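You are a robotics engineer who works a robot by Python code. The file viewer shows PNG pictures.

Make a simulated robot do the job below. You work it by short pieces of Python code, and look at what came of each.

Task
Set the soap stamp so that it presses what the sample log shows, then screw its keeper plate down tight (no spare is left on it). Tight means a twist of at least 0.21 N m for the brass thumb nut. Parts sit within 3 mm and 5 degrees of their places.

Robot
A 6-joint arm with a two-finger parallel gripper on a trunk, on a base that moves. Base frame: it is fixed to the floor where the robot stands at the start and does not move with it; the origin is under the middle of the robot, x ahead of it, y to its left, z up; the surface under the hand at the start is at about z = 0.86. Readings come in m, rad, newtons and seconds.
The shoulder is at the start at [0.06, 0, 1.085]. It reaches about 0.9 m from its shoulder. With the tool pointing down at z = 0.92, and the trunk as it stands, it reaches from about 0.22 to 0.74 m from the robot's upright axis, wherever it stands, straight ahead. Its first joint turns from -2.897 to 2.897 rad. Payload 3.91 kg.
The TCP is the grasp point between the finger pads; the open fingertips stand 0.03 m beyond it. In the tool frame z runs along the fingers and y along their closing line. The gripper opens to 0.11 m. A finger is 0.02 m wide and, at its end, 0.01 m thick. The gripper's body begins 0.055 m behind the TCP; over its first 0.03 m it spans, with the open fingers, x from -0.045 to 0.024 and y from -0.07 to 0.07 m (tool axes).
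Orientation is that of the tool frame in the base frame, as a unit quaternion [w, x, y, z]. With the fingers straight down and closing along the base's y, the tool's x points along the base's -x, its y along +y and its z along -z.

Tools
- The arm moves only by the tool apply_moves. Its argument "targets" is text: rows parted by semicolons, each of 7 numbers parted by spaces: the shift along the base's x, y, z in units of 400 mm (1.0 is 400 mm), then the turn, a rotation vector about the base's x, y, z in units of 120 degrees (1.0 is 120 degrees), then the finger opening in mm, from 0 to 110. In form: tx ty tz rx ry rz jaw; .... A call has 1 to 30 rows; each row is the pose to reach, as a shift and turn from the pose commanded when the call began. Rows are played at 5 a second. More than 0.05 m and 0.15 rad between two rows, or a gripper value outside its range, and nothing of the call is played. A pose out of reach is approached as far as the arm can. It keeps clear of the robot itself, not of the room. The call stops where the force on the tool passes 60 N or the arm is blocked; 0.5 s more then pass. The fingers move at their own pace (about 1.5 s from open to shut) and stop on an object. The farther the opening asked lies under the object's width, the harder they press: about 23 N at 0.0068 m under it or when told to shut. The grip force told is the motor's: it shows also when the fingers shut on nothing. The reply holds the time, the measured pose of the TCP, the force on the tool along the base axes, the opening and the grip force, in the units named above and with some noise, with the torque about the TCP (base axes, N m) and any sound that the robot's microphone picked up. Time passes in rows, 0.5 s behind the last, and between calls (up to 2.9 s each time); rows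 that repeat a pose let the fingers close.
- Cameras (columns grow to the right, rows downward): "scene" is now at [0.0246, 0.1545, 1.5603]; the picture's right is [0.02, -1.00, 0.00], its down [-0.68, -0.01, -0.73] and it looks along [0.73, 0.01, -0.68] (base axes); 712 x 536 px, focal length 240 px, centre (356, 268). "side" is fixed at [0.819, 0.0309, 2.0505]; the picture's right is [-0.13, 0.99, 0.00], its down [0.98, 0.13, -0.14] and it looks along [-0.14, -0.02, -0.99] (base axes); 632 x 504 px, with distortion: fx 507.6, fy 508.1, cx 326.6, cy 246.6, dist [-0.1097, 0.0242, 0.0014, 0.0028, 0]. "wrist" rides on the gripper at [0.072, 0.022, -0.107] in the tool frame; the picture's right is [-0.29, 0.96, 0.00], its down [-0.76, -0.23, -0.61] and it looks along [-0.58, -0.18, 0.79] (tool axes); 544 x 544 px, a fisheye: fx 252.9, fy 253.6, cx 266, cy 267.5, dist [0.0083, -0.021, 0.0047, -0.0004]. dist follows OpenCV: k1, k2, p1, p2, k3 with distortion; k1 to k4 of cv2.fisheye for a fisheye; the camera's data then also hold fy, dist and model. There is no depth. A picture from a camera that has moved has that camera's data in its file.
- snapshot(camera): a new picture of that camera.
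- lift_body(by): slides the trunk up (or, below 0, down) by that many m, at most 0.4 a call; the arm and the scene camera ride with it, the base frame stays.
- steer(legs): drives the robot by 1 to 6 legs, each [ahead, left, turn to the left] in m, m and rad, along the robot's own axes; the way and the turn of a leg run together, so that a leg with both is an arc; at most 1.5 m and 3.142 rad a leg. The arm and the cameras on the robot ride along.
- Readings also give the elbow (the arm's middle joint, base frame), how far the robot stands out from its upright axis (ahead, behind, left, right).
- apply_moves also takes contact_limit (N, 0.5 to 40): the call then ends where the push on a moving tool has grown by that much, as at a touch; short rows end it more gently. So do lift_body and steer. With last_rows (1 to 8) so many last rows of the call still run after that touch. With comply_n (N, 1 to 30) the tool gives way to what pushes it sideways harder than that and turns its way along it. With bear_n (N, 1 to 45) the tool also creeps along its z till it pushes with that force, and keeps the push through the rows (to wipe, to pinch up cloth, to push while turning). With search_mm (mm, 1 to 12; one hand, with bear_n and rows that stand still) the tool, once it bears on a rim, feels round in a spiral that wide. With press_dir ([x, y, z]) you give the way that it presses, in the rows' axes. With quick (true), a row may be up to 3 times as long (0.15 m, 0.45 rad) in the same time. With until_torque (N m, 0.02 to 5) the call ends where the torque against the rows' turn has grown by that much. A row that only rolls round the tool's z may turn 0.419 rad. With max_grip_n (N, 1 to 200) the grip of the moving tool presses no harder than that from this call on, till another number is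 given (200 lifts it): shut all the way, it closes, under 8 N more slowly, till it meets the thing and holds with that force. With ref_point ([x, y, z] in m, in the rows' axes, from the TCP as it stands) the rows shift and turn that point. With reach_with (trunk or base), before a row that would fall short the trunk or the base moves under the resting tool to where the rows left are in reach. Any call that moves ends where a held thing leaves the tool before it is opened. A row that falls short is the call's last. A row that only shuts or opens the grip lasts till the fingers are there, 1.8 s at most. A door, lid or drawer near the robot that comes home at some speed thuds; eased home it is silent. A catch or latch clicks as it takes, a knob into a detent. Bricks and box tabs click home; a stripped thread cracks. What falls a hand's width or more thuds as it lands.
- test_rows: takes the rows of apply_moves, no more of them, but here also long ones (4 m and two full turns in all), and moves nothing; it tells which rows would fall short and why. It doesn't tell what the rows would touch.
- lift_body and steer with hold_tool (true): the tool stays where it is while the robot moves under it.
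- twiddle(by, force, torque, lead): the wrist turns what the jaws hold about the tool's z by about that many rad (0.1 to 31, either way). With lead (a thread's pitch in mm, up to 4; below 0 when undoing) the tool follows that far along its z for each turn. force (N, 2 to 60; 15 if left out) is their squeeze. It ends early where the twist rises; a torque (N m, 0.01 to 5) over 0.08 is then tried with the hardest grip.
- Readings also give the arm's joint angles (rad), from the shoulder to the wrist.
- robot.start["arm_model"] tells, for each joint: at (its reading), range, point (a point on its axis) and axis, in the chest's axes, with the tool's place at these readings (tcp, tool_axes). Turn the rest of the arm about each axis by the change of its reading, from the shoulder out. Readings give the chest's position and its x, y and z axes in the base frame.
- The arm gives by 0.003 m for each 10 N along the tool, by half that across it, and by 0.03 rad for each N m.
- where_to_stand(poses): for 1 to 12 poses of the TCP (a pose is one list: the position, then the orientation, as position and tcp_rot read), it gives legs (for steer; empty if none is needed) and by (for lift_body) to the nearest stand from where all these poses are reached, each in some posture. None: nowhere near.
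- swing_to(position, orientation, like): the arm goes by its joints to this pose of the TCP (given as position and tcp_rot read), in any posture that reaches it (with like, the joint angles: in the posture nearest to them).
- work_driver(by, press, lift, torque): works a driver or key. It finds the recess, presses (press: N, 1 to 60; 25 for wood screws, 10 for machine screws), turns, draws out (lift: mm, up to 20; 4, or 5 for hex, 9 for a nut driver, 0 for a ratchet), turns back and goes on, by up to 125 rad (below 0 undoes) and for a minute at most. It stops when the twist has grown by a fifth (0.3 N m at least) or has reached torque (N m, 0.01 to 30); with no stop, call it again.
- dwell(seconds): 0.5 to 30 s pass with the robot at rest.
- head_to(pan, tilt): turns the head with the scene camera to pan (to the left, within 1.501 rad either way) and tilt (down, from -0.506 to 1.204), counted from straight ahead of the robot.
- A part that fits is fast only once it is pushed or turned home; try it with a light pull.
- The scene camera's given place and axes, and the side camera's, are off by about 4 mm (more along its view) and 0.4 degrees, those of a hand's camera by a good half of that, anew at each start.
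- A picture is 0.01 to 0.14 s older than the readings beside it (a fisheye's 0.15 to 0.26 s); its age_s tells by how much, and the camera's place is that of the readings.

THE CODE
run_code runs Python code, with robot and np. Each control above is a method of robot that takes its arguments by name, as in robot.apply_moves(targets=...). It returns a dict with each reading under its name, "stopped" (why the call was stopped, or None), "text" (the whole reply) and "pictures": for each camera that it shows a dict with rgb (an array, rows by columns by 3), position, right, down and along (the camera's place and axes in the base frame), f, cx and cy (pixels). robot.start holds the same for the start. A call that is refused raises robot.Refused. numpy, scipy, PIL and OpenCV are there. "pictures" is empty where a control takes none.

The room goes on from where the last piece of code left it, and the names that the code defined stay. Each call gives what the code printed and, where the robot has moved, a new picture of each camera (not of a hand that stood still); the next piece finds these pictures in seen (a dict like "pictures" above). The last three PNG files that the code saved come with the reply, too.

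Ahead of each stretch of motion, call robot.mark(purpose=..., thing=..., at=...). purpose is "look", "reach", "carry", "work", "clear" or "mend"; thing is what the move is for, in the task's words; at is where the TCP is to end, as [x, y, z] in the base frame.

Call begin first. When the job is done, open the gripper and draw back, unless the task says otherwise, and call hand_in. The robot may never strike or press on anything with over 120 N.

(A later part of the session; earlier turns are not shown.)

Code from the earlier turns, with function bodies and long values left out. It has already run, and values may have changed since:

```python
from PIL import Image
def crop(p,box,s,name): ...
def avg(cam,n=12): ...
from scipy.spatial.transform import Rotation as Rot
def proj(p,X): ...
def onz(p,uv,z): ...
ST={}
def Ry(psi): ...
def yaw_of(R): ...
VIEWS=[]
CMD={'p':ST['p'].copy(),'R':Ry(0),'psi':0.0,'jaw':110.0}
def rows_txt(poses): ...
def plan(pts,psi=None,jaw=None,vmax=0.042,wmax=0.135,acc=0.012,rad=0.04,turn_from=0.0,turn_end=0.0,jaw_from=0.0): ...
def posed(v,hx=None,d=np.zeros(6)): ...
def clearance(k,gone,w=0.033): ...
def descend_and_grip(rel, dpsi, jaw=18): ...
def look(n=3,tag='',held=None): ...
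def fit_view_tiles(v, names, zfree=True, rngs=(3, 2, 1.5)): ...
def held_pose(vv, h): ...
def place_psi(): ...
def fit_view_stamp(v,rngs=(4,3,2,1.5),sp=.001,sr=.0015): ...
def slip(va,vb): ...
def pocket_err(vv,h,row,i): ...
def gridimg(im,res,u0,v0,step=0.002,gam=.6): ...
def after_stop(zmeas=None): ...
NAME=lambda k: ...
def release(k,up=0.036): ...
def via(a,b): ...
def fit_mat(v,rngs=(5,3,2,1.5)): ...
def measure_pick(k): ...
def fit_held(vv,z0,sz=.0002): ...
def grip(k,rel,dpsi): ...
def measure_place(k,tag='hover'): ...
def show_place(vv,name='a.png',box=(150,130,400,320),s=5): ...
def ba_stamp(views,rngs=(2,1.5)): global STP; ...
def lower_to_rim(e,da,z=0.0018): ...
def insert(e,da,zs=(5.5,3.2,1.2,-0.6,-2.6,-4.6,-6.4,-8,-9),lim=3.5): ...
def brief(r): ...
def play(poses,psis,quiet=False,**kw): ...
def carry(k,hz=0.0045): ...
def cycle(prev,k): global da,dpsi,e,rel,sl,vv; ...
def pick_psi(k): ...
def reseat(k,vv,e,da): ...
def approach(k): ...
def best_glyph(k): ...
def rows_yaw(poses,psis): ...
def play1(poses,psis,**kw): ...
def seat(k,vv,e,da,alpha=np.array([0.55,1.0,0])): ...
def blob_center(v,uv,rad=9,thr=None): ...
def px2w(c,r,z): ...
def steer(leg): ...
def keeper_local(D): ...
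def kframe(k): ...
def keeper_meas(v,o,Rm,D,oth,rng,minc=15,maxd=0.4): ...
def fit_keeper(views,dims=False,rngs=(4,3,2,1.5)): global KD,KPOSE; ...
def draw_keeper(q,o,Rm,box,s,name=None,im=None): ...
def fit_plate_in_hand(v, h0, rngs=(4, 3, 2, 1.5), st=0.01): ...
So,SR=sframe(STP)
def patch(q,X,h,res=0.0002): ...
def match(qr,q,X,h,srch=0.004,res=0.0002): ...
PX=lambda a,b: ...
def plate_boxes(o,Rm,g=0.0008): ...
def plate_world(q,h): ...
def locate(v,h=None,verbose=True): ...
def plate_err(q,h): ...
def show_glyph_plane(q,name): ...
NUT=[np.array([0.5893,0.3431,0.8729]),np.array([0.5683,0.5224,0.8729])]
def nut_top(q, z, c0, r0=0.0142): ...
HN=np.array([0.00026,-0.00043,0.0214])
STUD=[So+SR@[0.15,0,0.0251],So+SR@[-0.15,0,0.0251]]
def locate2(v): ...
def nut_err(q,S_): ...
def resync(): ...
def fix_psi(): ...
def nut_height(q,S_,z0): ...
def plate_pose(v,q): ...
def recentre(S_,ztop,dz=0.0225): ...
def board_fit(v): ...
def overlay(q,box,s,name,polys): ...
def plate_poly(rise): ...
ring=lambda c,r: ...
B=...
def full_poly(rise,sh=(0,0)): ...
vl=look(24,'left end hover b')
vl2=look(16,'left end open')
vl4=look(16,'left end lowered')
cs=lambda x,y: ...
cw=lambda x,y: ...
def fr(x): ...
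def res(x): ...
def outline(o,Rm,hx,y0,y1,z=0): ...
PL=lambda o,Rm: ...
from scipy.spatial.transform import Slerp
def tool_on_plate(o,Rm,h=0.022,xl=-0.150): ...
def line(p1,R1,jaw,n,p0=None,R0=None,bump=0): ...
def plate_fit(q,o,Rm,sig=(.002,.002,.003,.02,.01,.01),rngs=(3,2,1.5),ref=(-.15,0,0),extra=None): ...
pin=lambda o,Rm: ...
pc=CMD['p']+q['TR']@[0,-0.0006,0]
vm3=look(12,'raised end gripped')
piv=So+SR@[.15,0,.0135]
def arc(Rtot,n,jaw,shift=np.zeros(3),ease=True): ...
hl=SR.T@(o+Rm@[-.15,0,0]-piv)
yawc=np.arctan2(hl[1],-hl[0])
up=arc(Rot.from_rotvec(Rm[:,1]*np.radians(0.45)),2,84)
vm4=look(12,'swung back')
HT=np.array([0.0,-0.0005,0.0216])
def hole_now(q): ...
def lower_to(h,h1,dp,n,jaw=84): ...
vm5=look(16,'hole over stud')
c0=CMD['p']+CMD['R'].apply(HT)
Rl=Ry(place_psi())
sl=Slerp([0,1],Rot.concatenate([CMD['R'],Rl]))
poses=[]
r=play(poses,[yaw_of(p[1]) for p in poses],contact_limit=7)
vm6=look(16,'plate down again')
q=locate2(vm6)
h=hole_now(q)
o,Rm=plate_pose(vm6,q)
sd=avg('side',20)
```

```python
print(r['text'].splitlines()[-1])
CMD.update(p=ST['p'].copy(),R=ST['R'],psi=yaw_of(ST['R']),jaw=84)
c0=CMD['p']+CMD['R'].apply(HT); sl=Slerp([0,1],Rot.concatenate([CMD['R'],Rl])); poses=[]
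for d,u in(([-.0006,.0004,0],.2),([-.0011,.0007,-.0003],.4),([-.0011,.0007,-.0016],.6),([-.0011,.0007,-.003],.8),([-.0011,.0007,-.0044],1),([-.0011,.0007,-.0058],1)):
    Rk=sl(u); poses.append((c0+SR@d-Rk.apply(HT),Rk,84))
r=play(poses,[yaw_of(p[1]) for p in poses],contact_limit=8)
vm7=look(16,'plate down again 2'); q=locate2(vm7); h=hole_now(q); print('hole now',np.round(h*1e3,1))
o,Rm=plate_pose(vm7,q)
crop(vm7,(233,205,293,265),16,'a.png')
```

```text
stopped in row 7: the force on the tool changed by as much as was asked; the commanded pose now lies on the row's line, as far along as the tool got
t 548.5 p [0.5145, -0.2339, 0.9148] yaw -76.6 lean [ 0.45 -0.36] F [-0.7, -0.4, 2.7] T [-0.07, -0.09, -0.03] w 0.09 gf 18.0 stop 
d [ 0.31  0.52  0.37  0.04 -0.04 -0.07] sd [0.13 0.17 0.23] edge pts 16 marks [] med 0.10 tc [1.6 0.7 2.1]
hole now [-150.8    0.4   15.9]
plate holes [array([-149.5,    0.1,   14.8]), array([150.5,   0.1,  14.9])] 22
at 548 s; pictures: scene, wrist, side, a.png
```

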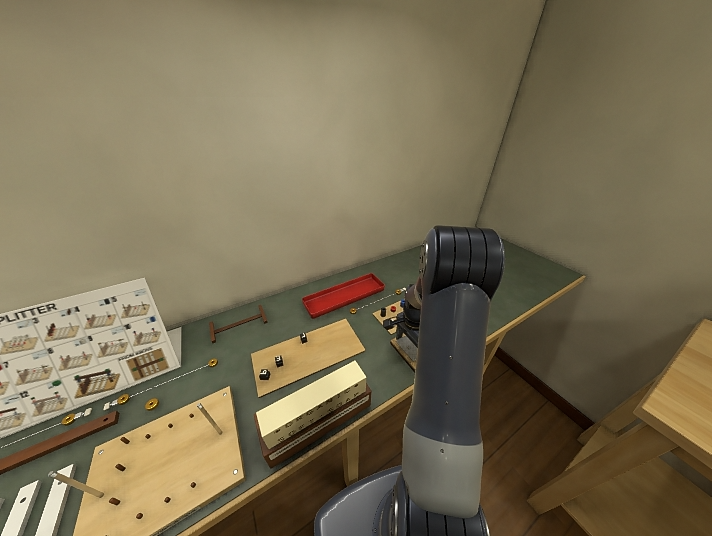

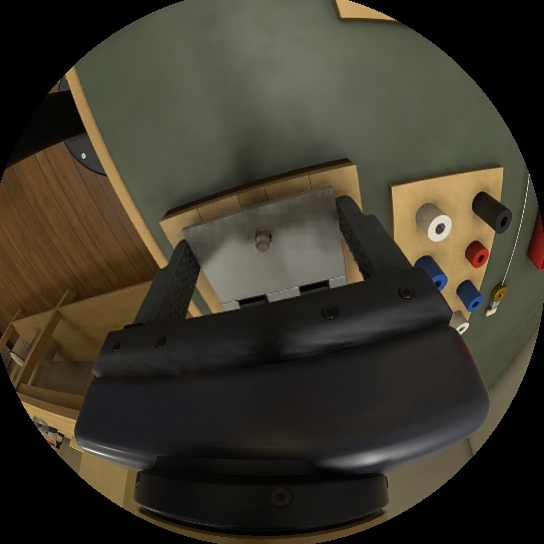

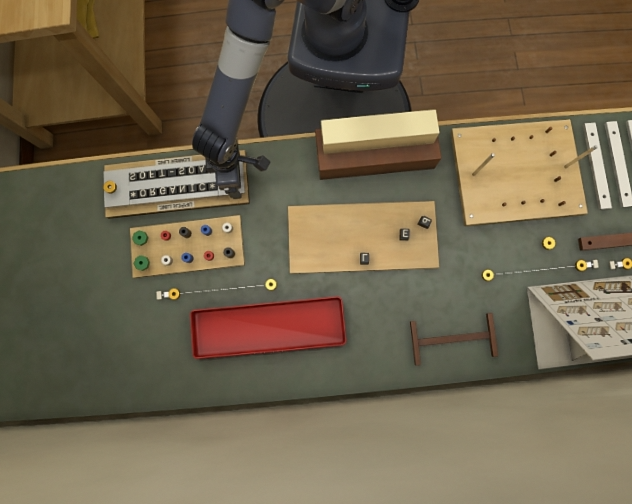

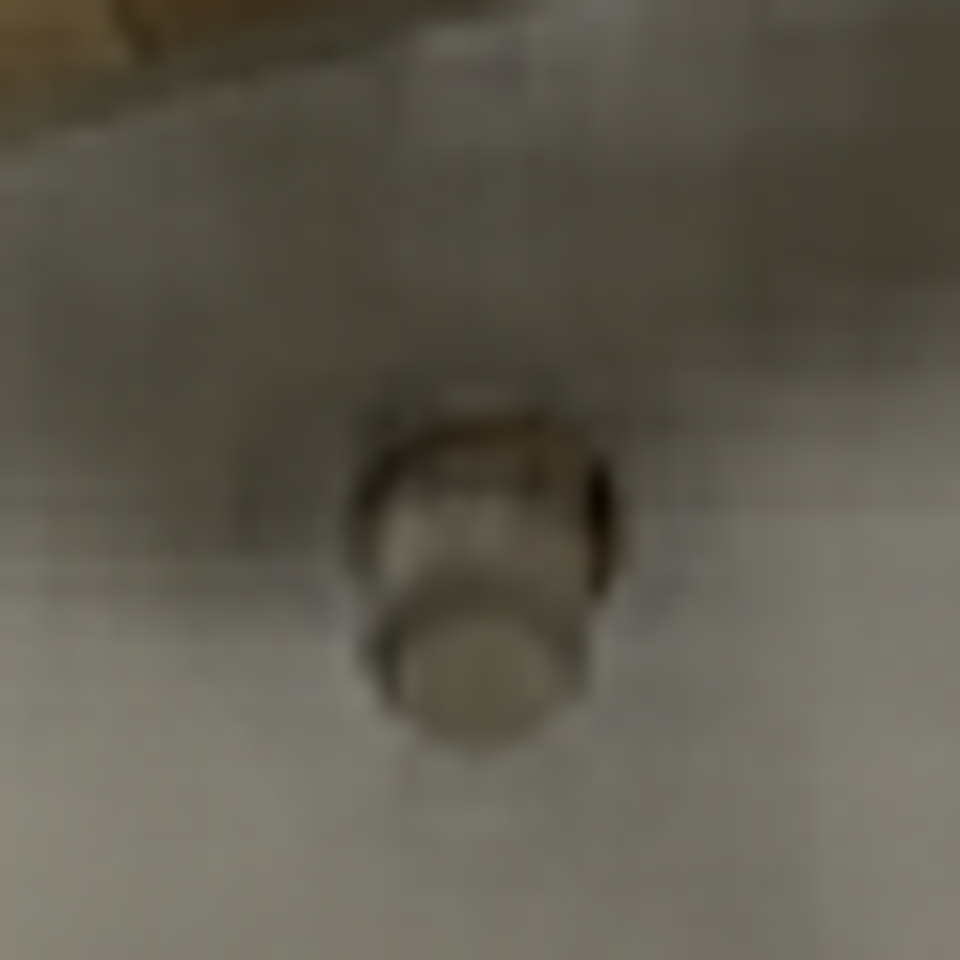

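```python
tgt=np.array([0.585,-0.10,0.985])
robot.mark(purpose="clear",thing="keeper plate",at=[float(v) for v in tgt])
r=play([(CMD['p'].copy(),CMD['R'],105)],[CMD['psi']])
assert ST['w']>0.101
p0=CMD['p'].copy()
poses,psis=plan([p0+[0,0,0.07],tgt],psi=-72,jaw=40,rad=0.03,turn_from=0.03,jaw_from=0.075)
print([(np.round(p[2],3),j) for p,R,j in poses])
r=play(poses,psis)
sd=avg('side',20); crop(sd,(90,135,280,230),7,'b.png')
sc=avg('scene',20); qc_=board_fit(sc); u=proj(qc_,STUD[1])[0].astype(int)
overlay(qc_,(u[0]-24,u[1]-28,u[0]+36,u[1]+30),18,'a.png',[(B,(0,255,255)),(plate_poly(0),(0,255,0)),(plate_poly(.01),(255,0,0))])
```

```text
t 549.6 p [0.5132, -0.2333, 0.9143] yaw -76.6 lean [ 0.26 -0.79] F [-1.4, 0.5, -1.4] T [0.06, -0.02, -0.03] w 0.1047 gf 0.0 stop 
[(np.float64(0.923), 105), (np.float64(0.946), 105), (np.float64(0.977), 105), (np.float64(0.984), 40), (np.float64(0.984), 40), (np.float64(0.985), 40), (np.float64(0.985), 40), (np.float64(0.985), 40)]
t 551.7 p [0.5856, -0.1008, 0.9865] yaw -72.2 lean [-0.22 -0.69] F [-0.1, -0.2, 0.9] T [-0.02, 0.0, -0.01] w 0.0399 gf 0.0 stop 
cam [0. 0. 0. 0. 0. 0.] 0 0.0
at 552 s; pictures: scene, wrist, side, b.png, a.png
```

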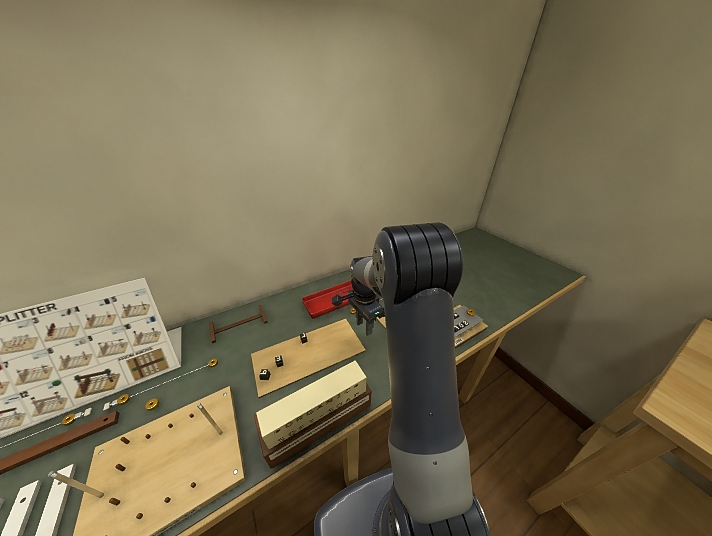

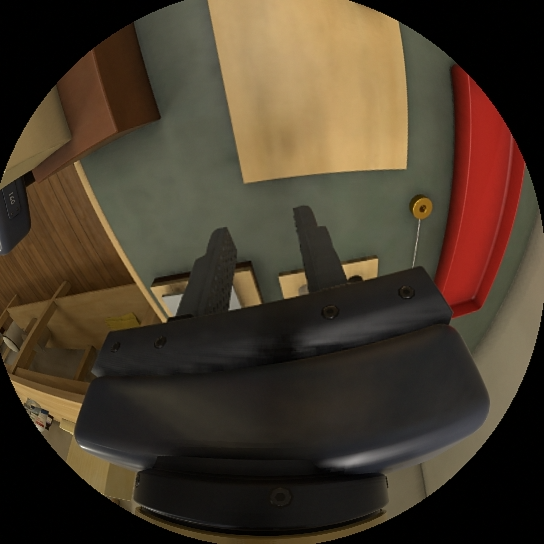

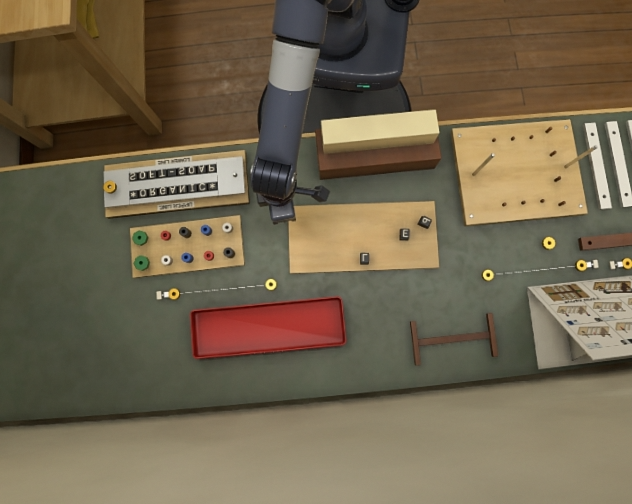

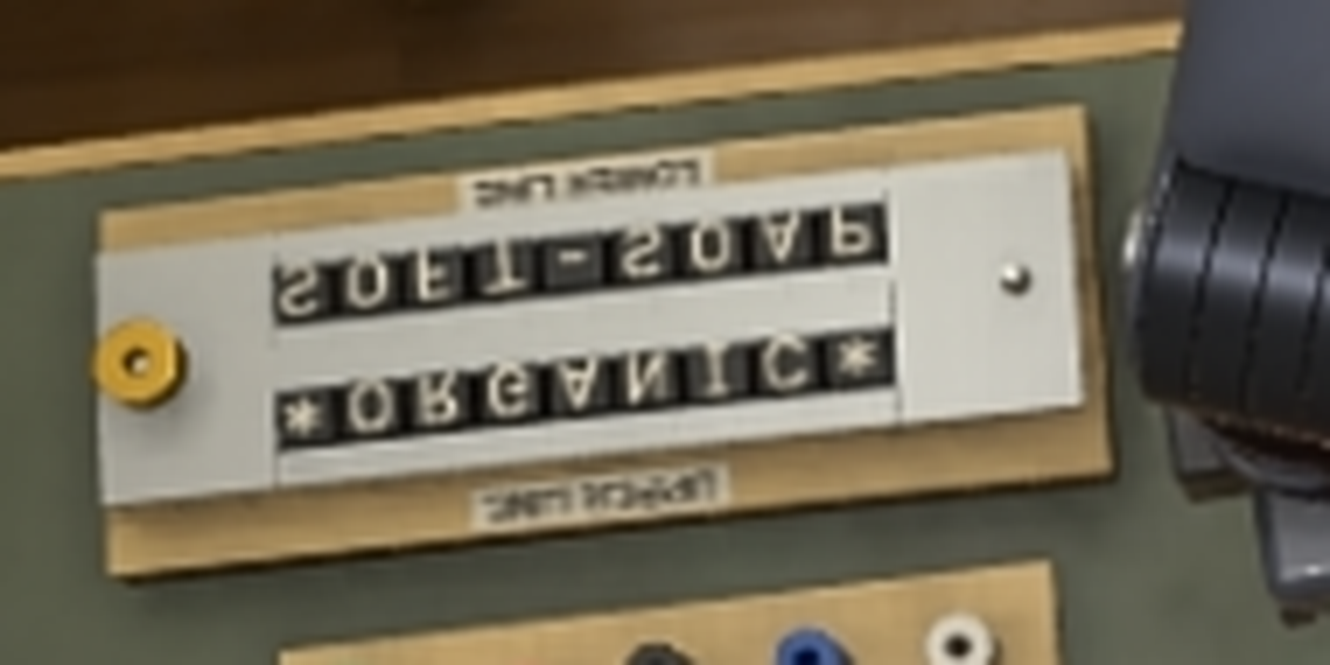

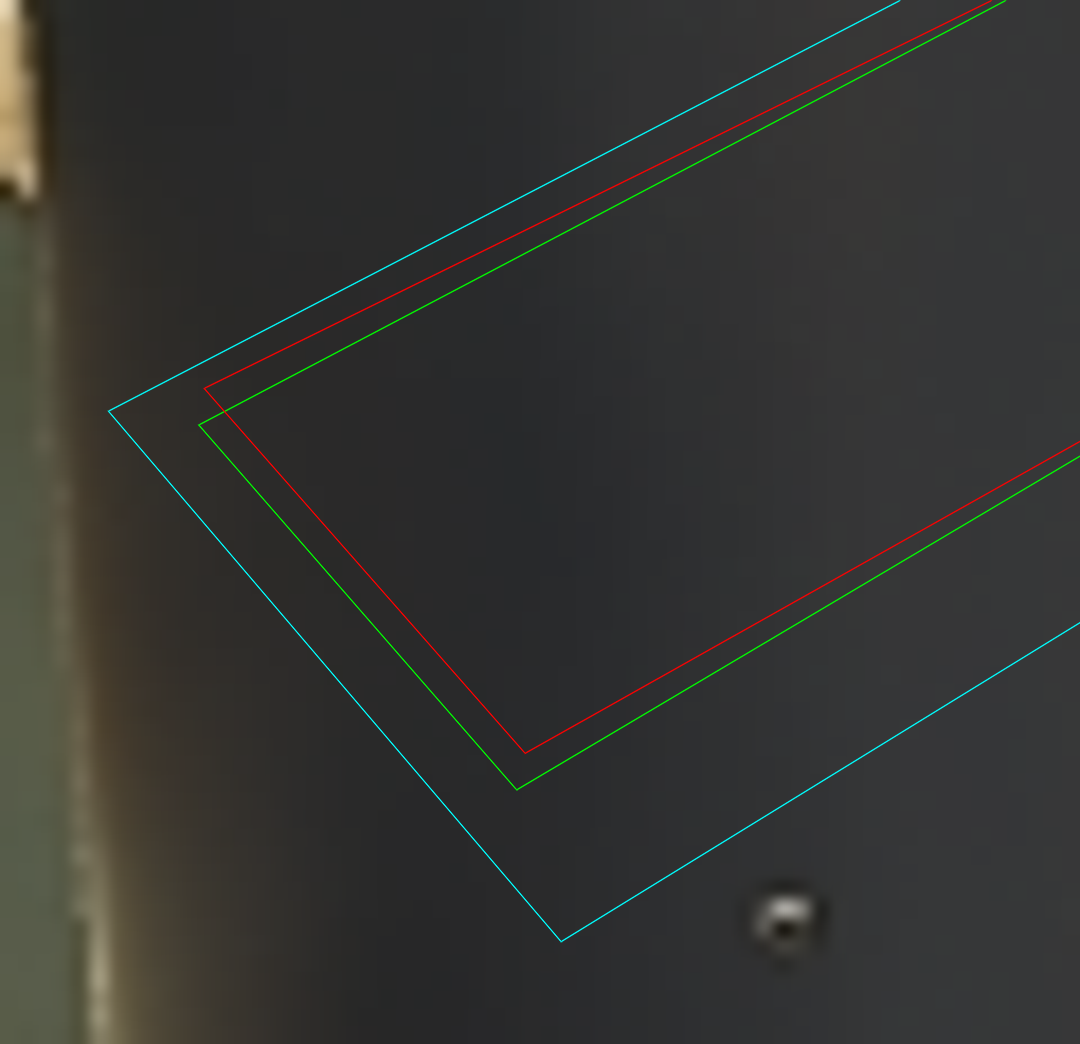

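```python
hov=np.r_[NUT[1][:2],0.925]
robot.mark(purpose="reach",thing="brass thumb nut",at=[float(v) for v in np.r_[NUT[1][:2],0.895]])
r=steer([0.017,0.039,0])
CMD['R']=Rot.from_rotvec(np.radians([0.15,-0.5,0]))*CMD['R']
poses,psis=plan([[0.59,0.30,0.985],np.r_[hov[:2],0.975],hov],psi=-70,jaw=40,rad=0.035)
print(len(poses),robot.test_rows(targets=rows_txt(poses))['text'])
extra=poses[-1:]+[(np.r_[hov[:2],0.894],poses[-1][1],40)]
print(robot.test_rows(targets=rows_txt(extra))['text'])
print(robot.test_rows(targets=rows_txt([(np.r_[STUD[0][:2],0.96],Ry(-76),40),(np.r_[STUD[0][:2],0.925],Ry(-76),40)]))['text'])
```

```text
t 552.9 p [0.6031, -0.061, 0.9862] yaw -72.2 lean [-0.15 -0.6 ] F [0.4, 0.8, 0.1] T [-0.01, -0.02, 0.0] w 0.0399 gf 0.1 stop 
[0.0784, -0.0111, -0.002] [0.0825, -0.0117, 1.0843] [[1.0, 0.0015, -0.0009], [-0.0015, 1.0, -0.0004], [0.0009, 0.0004, 1.0]] [0.105, 0.642, 0.0, 1.484, -0.012, 1.016, 1.161]
18 every row is in reach
every row is in reach
every row is in reach
at 553 s; pictures: scene, wrist, side
```

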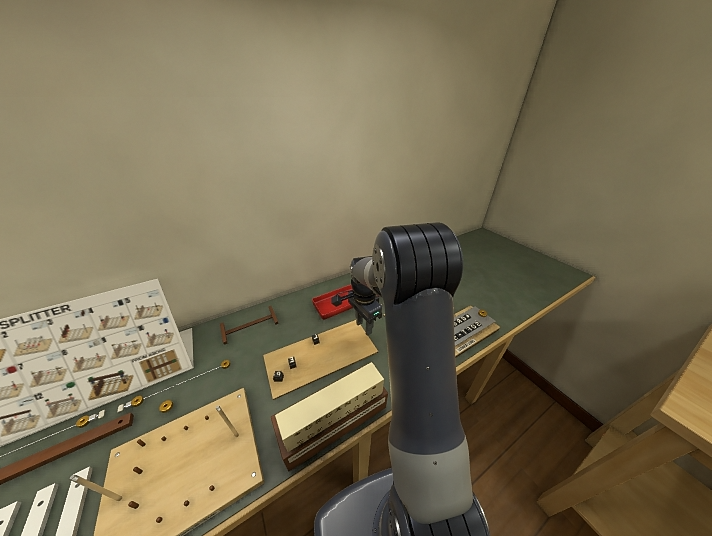

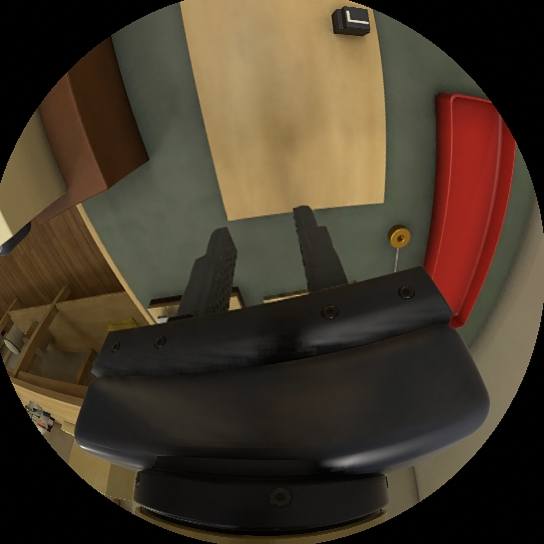

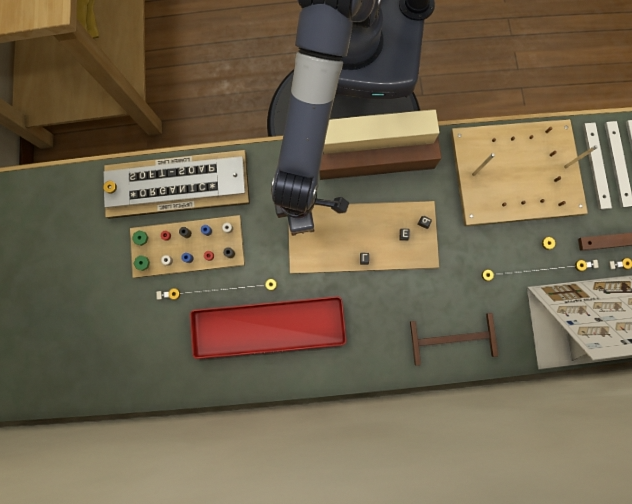

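```python
CMD['R']=Rot.from_rotvec(np.radians([-0.55,-0.05,0]))*Ry(CMD['psi'])
poses,psis=plan([[0.59,0.30,0.985],np.r_[hov[:2],0.975],hov],psi=-70,jaw=40,rad=0.035)
r=play(poses,psis)
vn2=look(12,'nut2 hover'); q=posed(vn2)
out,vert=nut_top(q,0.8735,NUT[1]); print(out,vert)
print('in tool',np.round(q['TR'].T@(np.r_[out[0][0],0.8735]-q['TP'])*1e3,2))
overlay(q,(215,165,315,265),10,'a.png',[(ring(np.r_[out[0][0],.8735],out[0][1]),(255,0,0)),(ring(np.r_[out[1][0],.8735],out[1][1]),(0,0,255))])
```

```text
t 557.7 p [0.5651, 0.5218, 0.9271] yaw -70.0 lean [-0.07 -0.09] F [0.0, -0.4, -0.7] T [0.02, -0.01, -0.03] w 0.0399 gf 0.0 stop 
[(array([0.5668, 0.5234]), np.float64(0.01428297879051588), np.int64(72)), (array([0.5669, 0.5233]), np.float64(0.004557798210255952), np.int64(72))] 6.152441234763683
in tool [ 0.96  2.26 53.6 ]
at 558 s; pictures: scene, wrist, side, a.png
```

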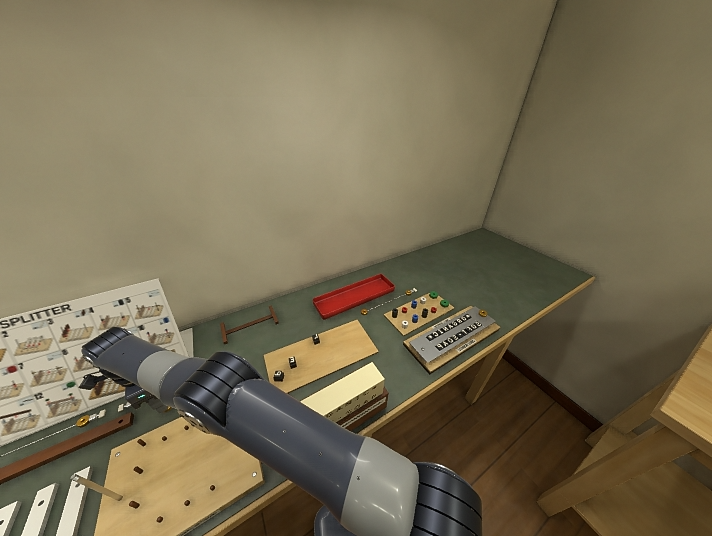

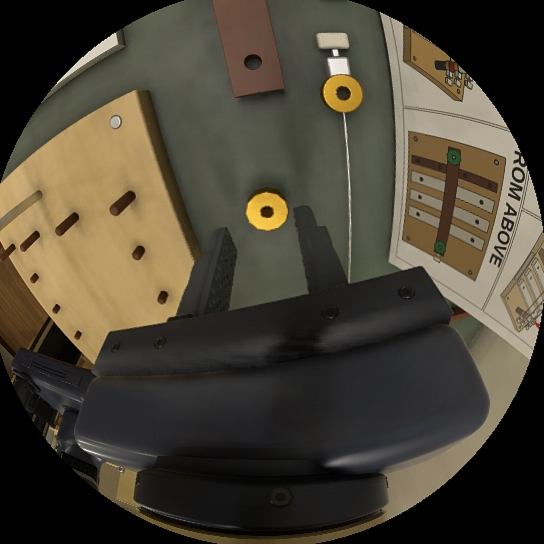

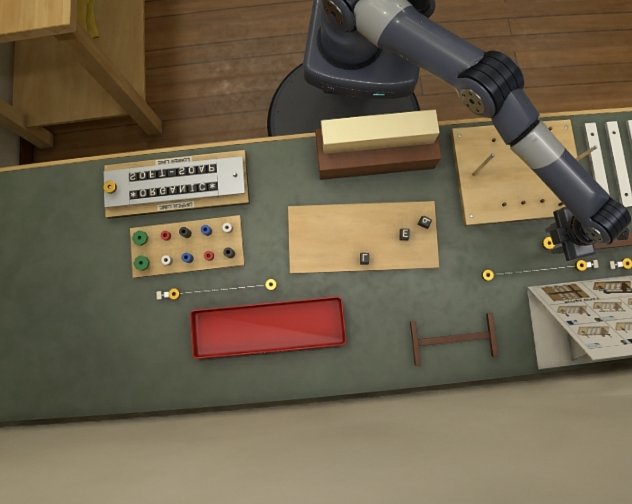

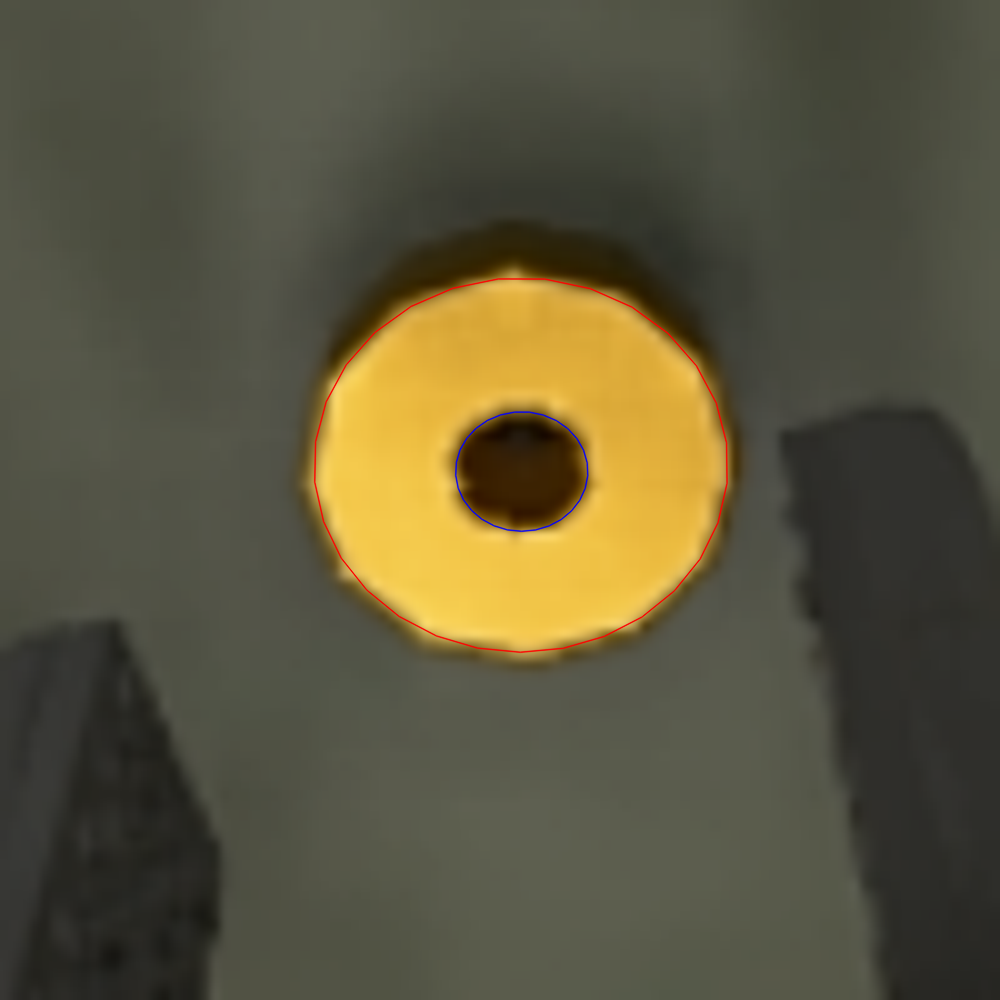

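```python
X=np.r_[out[0][0],0.8735]; rel=X-q['TP']-q['TR']@[0.0,-0.00035,0.0218]; print(rel)
robot.mark(purpose="reach",thing="brass thumb nut",at=[float(v) for v in CMD['p']+rel])
r=descend_and_grip(rel,1.15,jaw=20)
vg2=look(12,'nut2 gripped'); q=posed(vg2)
def nut_in_hand(q,zt=0.0218):
    X=q['TP']+q['TR']@[0,-.0004,zt]; out,vert=nut_top(q,X[2],X)
    print('r %.2f'%(out[0][1]*1e3),'in tool',[np.round(q['TR'].T@(np.r_[o_[0],X[2]]-q['TP'])*1e3,2) for o_ in out]); return out,X[2]
out,z=nut_in_hand(q); print('nut 1 was:'); nut_in_hand(posed(VIEWS[96])); print(HN)
a1=np.array(Image.fromarray(vg2['rgb']).crop((215,185,315,285)).resize((700,700),Image.BICUBIC)); a2=np.array(Image.fromarray(VIEWS[96]['rgb']).crop((215,185,315,285)).resize((700,700),Image.BICUBIC))
Image.fromarray(np.hstack([a1,a2])).save('a.png')
```

```text
[ 0.0021  0.0017 -0.0318]
t 559.4 p [0.5687, 0.5227, 0.8961] yaw -69.2 lean [-0.13 -0.19] F [0.2, -0.1, 1.0] T [0.0, 0.02, -0.01] w 0.0399 gf 0.1 stop 
t 559.9 p [0.5686, 0.5224, 0.8959] yaw -69.2 lean [-0.1  -0.35] F [0.4, 0.5, 0.2] T [0.03, -0.01, -0.01] w 0.0294 gf 21.6 stop 
r 14.09 in tool [array([ 2.39, -0.21, 21.79]), array([ 2.45, -0.21, 21.79])]
nut 1 was:
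r 14.33 in tool [array([-0.02, -0.54, 21.8 ]), array([ 0.08, -0.48, 21.8 ])]
[ 0.0003 -0.0004  0.0214]
at 560 s; pictures: scene, wrist, side, a.png
```

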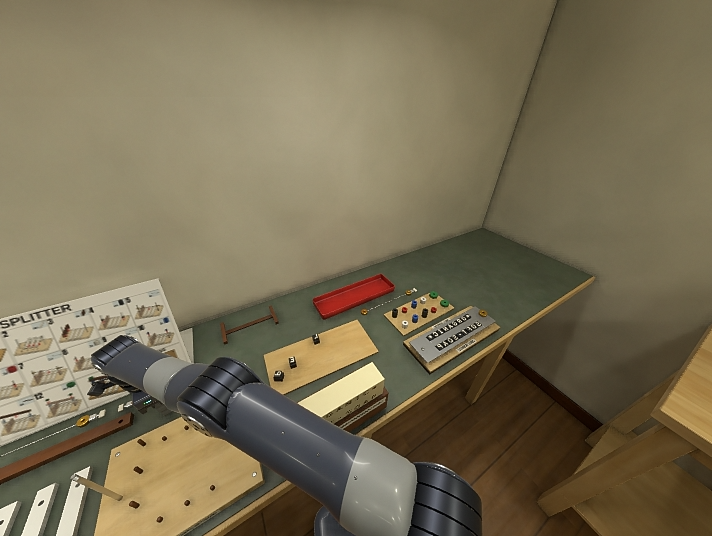

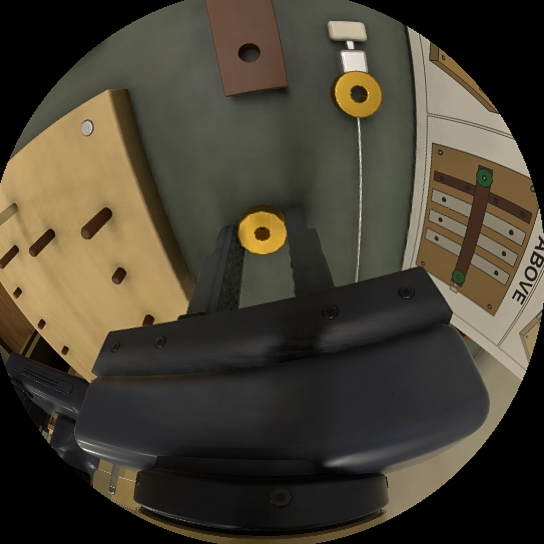

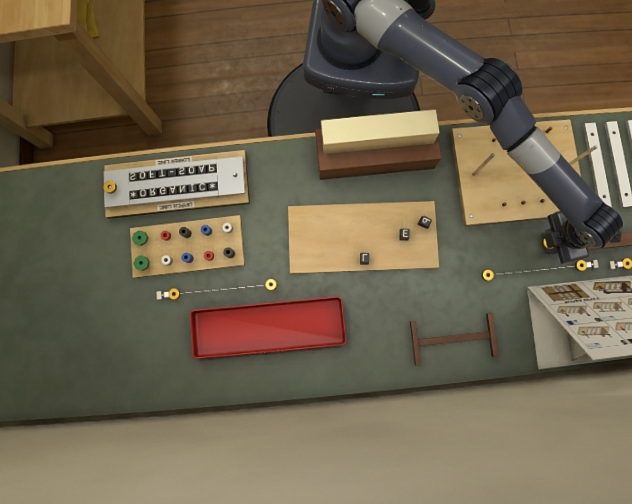

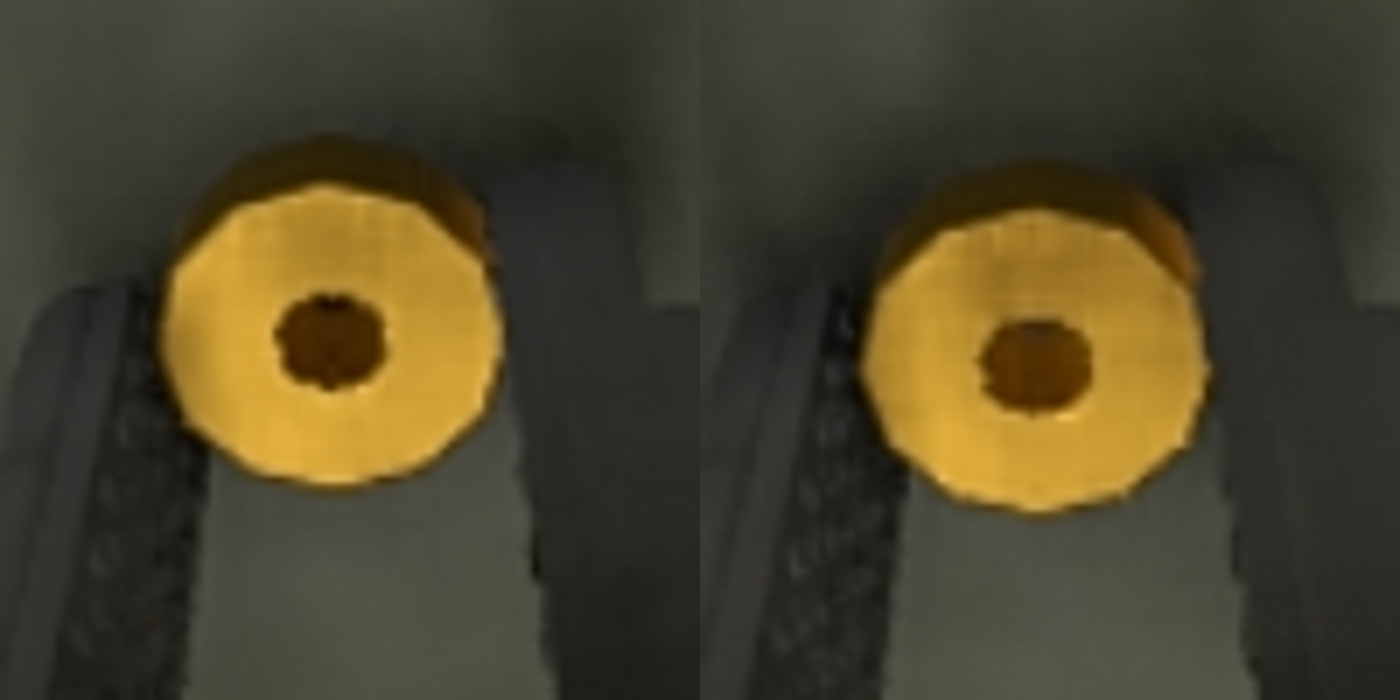

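```python
pts=[]
for v,u in((vl,(265.58,222.21)),(vl2,(260.5,240.2)),(vl4,(264.6,248.4)),(vm7,(262.3,247.2))):
    qq=posed(v,None,v['d']); X=onz(qq,np.array([u]),STUD[1][2])[0]; pts.append(X); print(np.round(SR.T@(X-So)*1e3,2))
SL=np.mean(pts,0); print(SL,STUD[1])
HN2=np.array([0.0014,-0.0005,0.0236])
psi_s=-45
tgt=SL+[0,0,0.008+0.014]-Ry(psi_s).apply(HN2)
robot.mark(purpose="carry",thing="brass thumb nut",at=[float(v) for v in tgt-[0,0,.012]])
p0=CMD['p'].copy()
poses,psis=plan([np.r_[p0[:2],0.98],[0.59,0.30,0.99],[0.60,-0.08,0.99],np.r_[tgt[:2],0.985],tgt],psi=psi_s,jaw=20,rad=0.035,turn_from=0.3,turn_end=0.02)
print(len(poses),robot.test_rows(targets=rows_txt(poses[:30]))['text'])
r=play(poses,psis)
vo=look(16,'nut2 over stud'); q=locate2(vo); out,z=nut_in_hand(q,0.0236)
print('nut axis vs stud',np.round((np.r_[out[1][0],z]-SL)*1e3,2))
overlay(q,(130,110,400,330),4,'a.png',[(outline(So,SR,.175,-.065,.065),(0,255,255)),(ring(SL,.003),(0,0,255))]+PL(So+[0,0,.0149],SR)[:1])
```

```text
[-149.67    0.16   25.1 ]
[-150.11    0.33   25.1 ]
[-149.95    0.18   25.1 ]
[-149.9    -0.04   25.1 ]
[ 0.5145 -0.2345  0.9028] [ 0.5143 -0.2344  0.9028]
24 every row is in reach
t 565.6 p [0.5157, -0.2361, 0.9489] yaw -45.3 lean [-0.47  0.07] F [1.2, 0.4, -0.5] T [-0.01, 0.01, 0.0] w 0.0294 gf 21.6 stop 
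d [-1.04 -0.29  1.65 -0.04  0.05 -0.07] sd [0.14 0.2  0.22] edge pts 30 marks [] med 0.27 tc [-1.2 -1.2  2.2]
r 17.47 in tool [array([-1.9 , -1.  , 23.59]), array([-2.1 , -0.4 , 23.59])]
nut axis vs stud [ 1.17 -3.63 24.16]
at 566 s; pictures: scene, wrist, side, a.png
```

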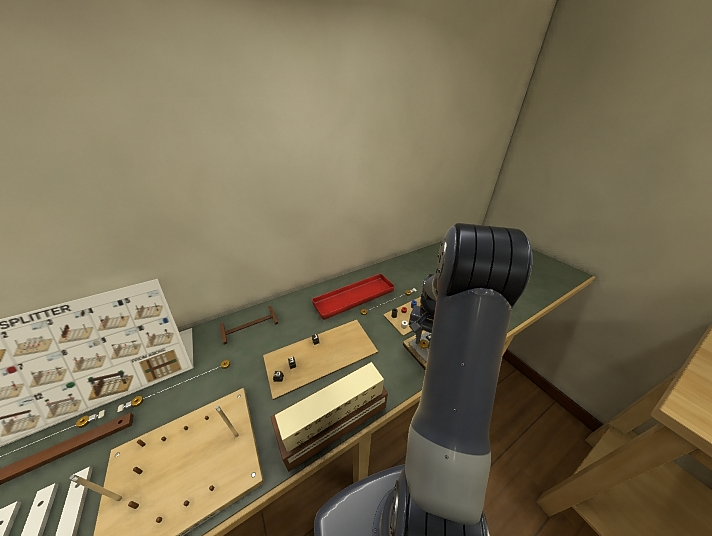

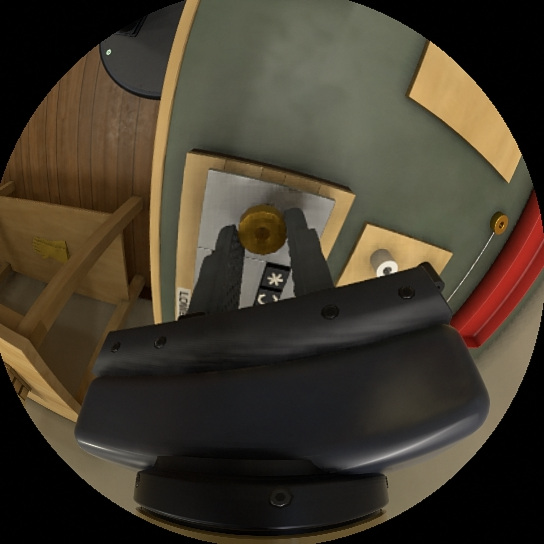

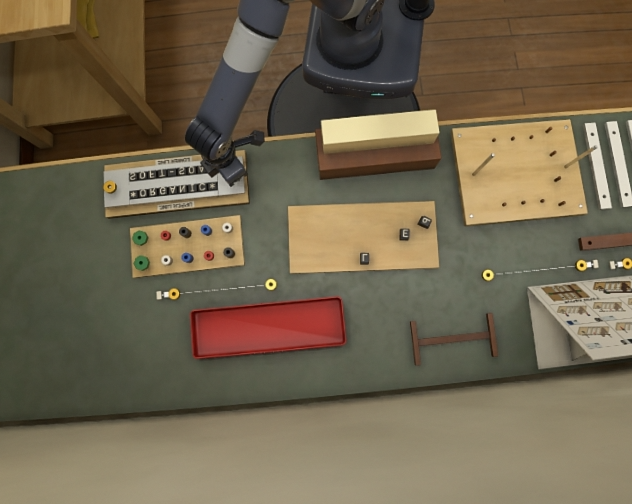

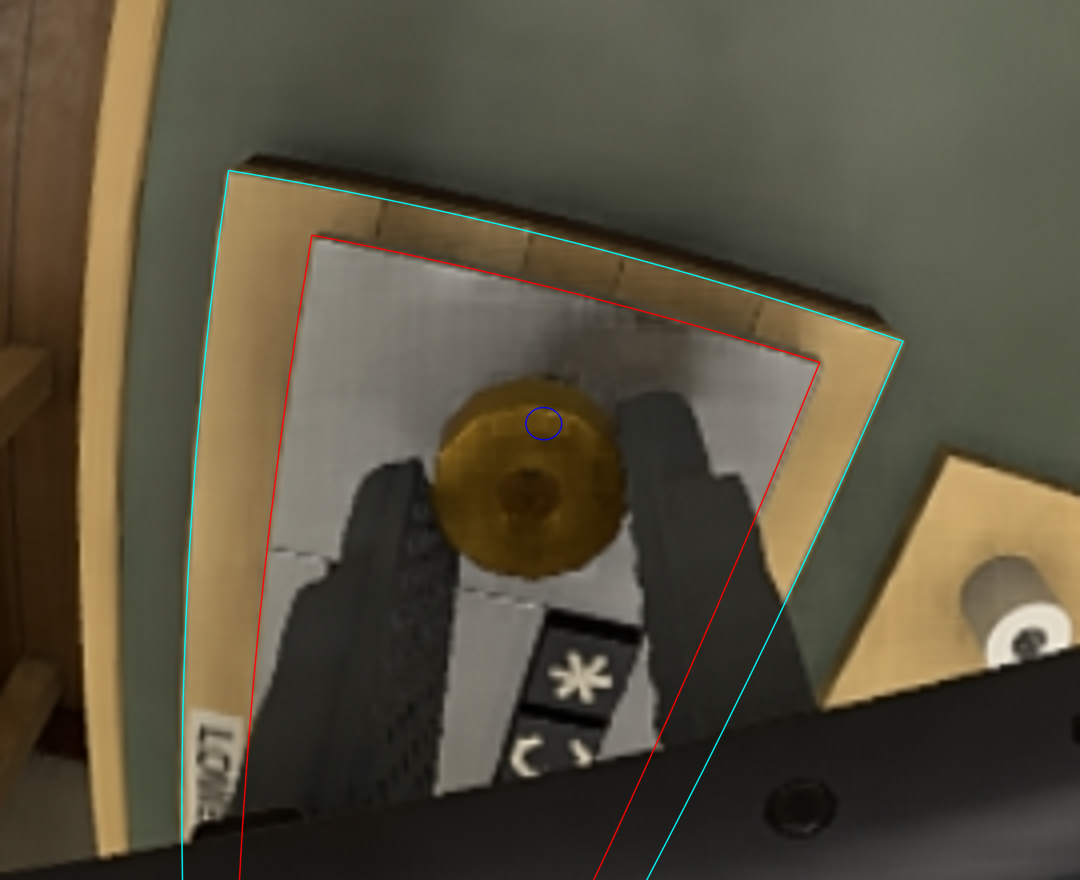

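```python
a1=np.array(Image.fromarray(vg2['rgb']).crop((225,195,300,270)).resize((750,750),Image.BICUBIC)); a2=np.array(Image.fromarray(np.clip(vo['flt']*1.8,0,255).astype(np.uint8)).crop((225,195,300,270)).resize((750,750),Image.BICUBIC))
for im in(a1,a2):
    for k in range(0,750,50): im[k,::6]=255; im[::6,k]=255
Image.fromarray(np.hstack([a1,a2])).save('a.png')
e=q['TP']+q['TR']@HN2-SL; print('nut top vs stud top',np.round(e*1e3,2))
p0=CMD['p'].copy(); t1=p0-[e[0],e[1],e[2]-0.0165]
poses=[(p0+(t1-p0)*[f,f,g],CMD['R'],20) for f,g in((.6,.25),(1,.65),(1,1))]
r=play(poses,[CMD['psi']]*3,contact_limit=4)
vo2=look(16,'nut2 at stud'); q=locate2(vo2); e=q['TP']+q['TR']@HN2-SL; print('nut top vs stud top',np.round(e*1e3,2))
```

```text
nut top vs stud top [-1.37 -1.21 24.17]
t 566.6 p [0.5186, -0.2348, 0.9415] yaw -45.3 lean [-0.41 -0.08] F [0.1, 0.5, -1.1] T [-0.05, -0.04, 0.01] w 0.0294 gf 21.8 stop 
d [-0.85  0.28  0.92  0.02  0.03 -0.07] sd [0.13 0.2  0.21] edge pts 28 marks [] med 0.18 tc [ 0.5 -0.6  1.7]
nut top vs stud top [ 1.74  0.59 16.04]
at 567 s; pictures: scene, wrist, side, a.png
```

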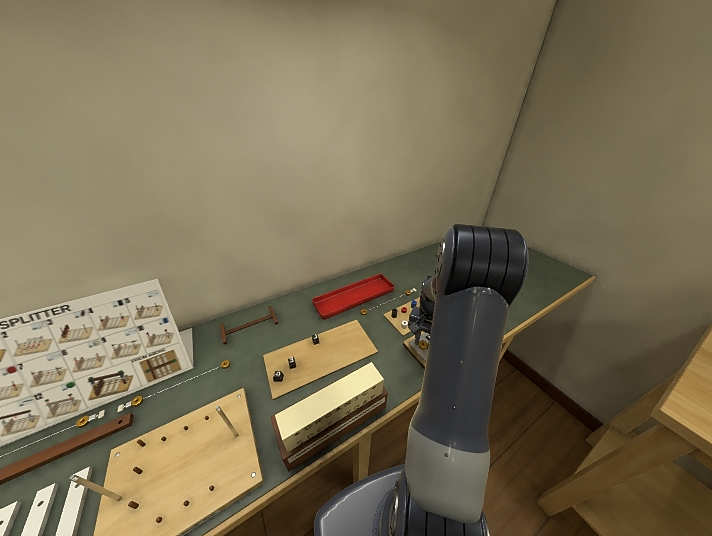

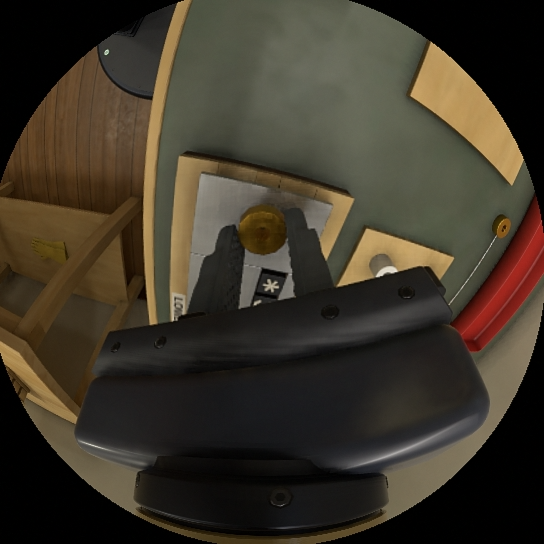

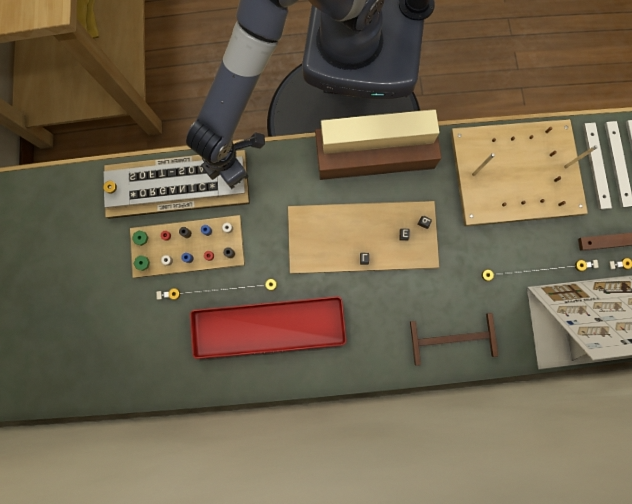

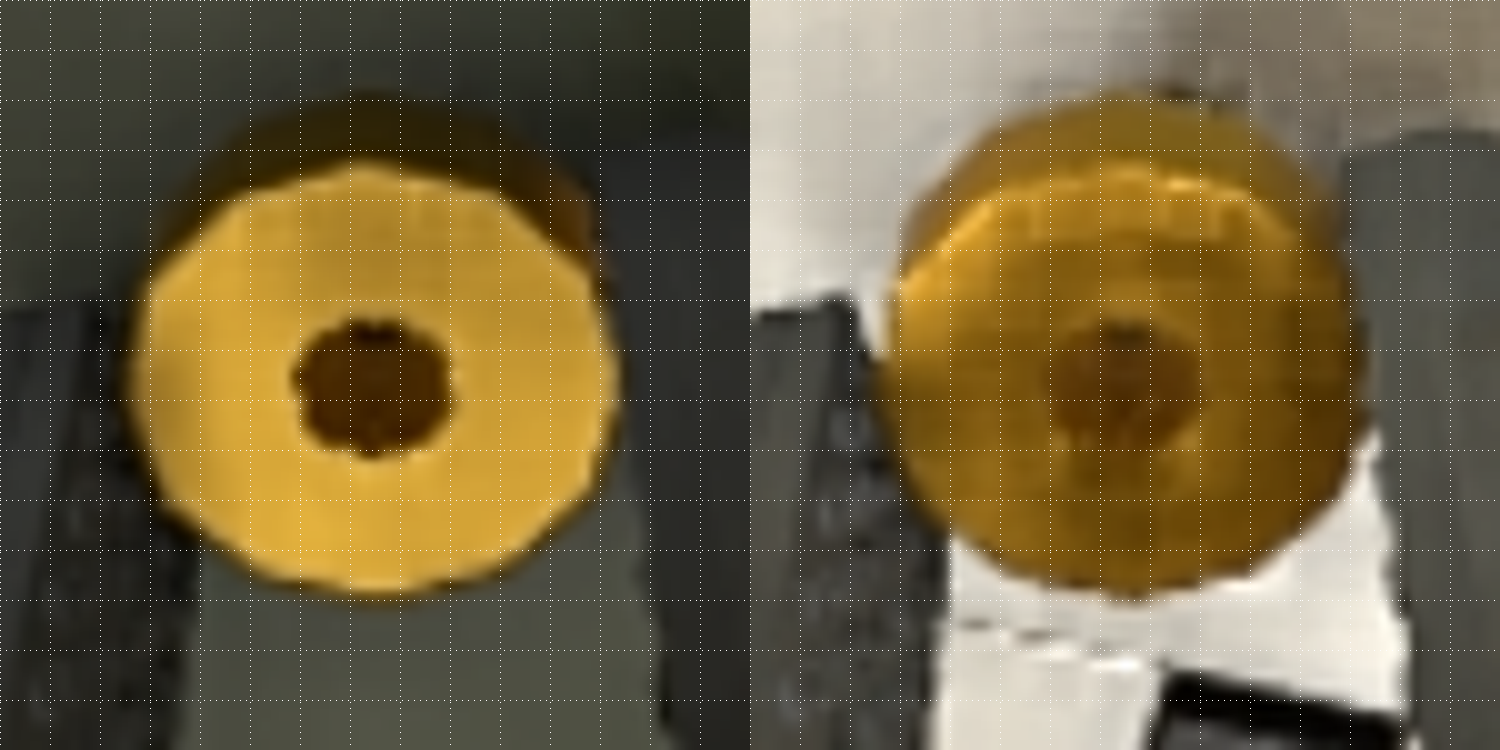

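```python
p0=CMD['p'].copy(); dxy=np.array([-0.0013,-0.0005,0])
poses=[(p0+dxy+[0,0,-dz],CMD['R'],20) for dz in(.0006,.002,.0036,.0052,.0068,.008)]
r=play(poses,[CMD['psi']]*len(poses),contact_limit=4)
vo3=look(16,'nut2 on stud'); q=locate2(vo3); e=q['TP']+q['TR']@HN2-SL; print('nut top vs stud top',np.round(e*1e3,2)); print(r['text'].splitlines()[-1])
o,Rm=plate_pose(vo3,q)
crop(vo3,(225,195,300,270),10,'a.png')
```

```text
t 568.4 p [0.516, -0.2354, 0.9359] yaw -45.3 lean [-0.51 -0.04] F [-2.2, -1.1, 1.1] T [-0.01, 0.01, 0.03] w 0.0294 gf 21.3 stop stopped in row 6: the force on the tool changed by as much as was aske
d [ 0.07  0.08 -0.02  0.04 -0.02  0.04] sd [0.13 0.19 0.19] edge pts 28 marks [] med 0.20 tc [ 0.2 -0.9  3.2]
nut top vs stud top [ 0.02 -0.19  9.5 ]
stopped in row 6: the force on the tool changed by as much as was asked; the commanded pose now lies on the row's line, as far along as the tool got
plate holes [array([-149.7,    0.8,   15.4]), array([150.3,   0.6,  14.6])] 27
at 568 s; pictures: scene, wrist, side, a.png
```

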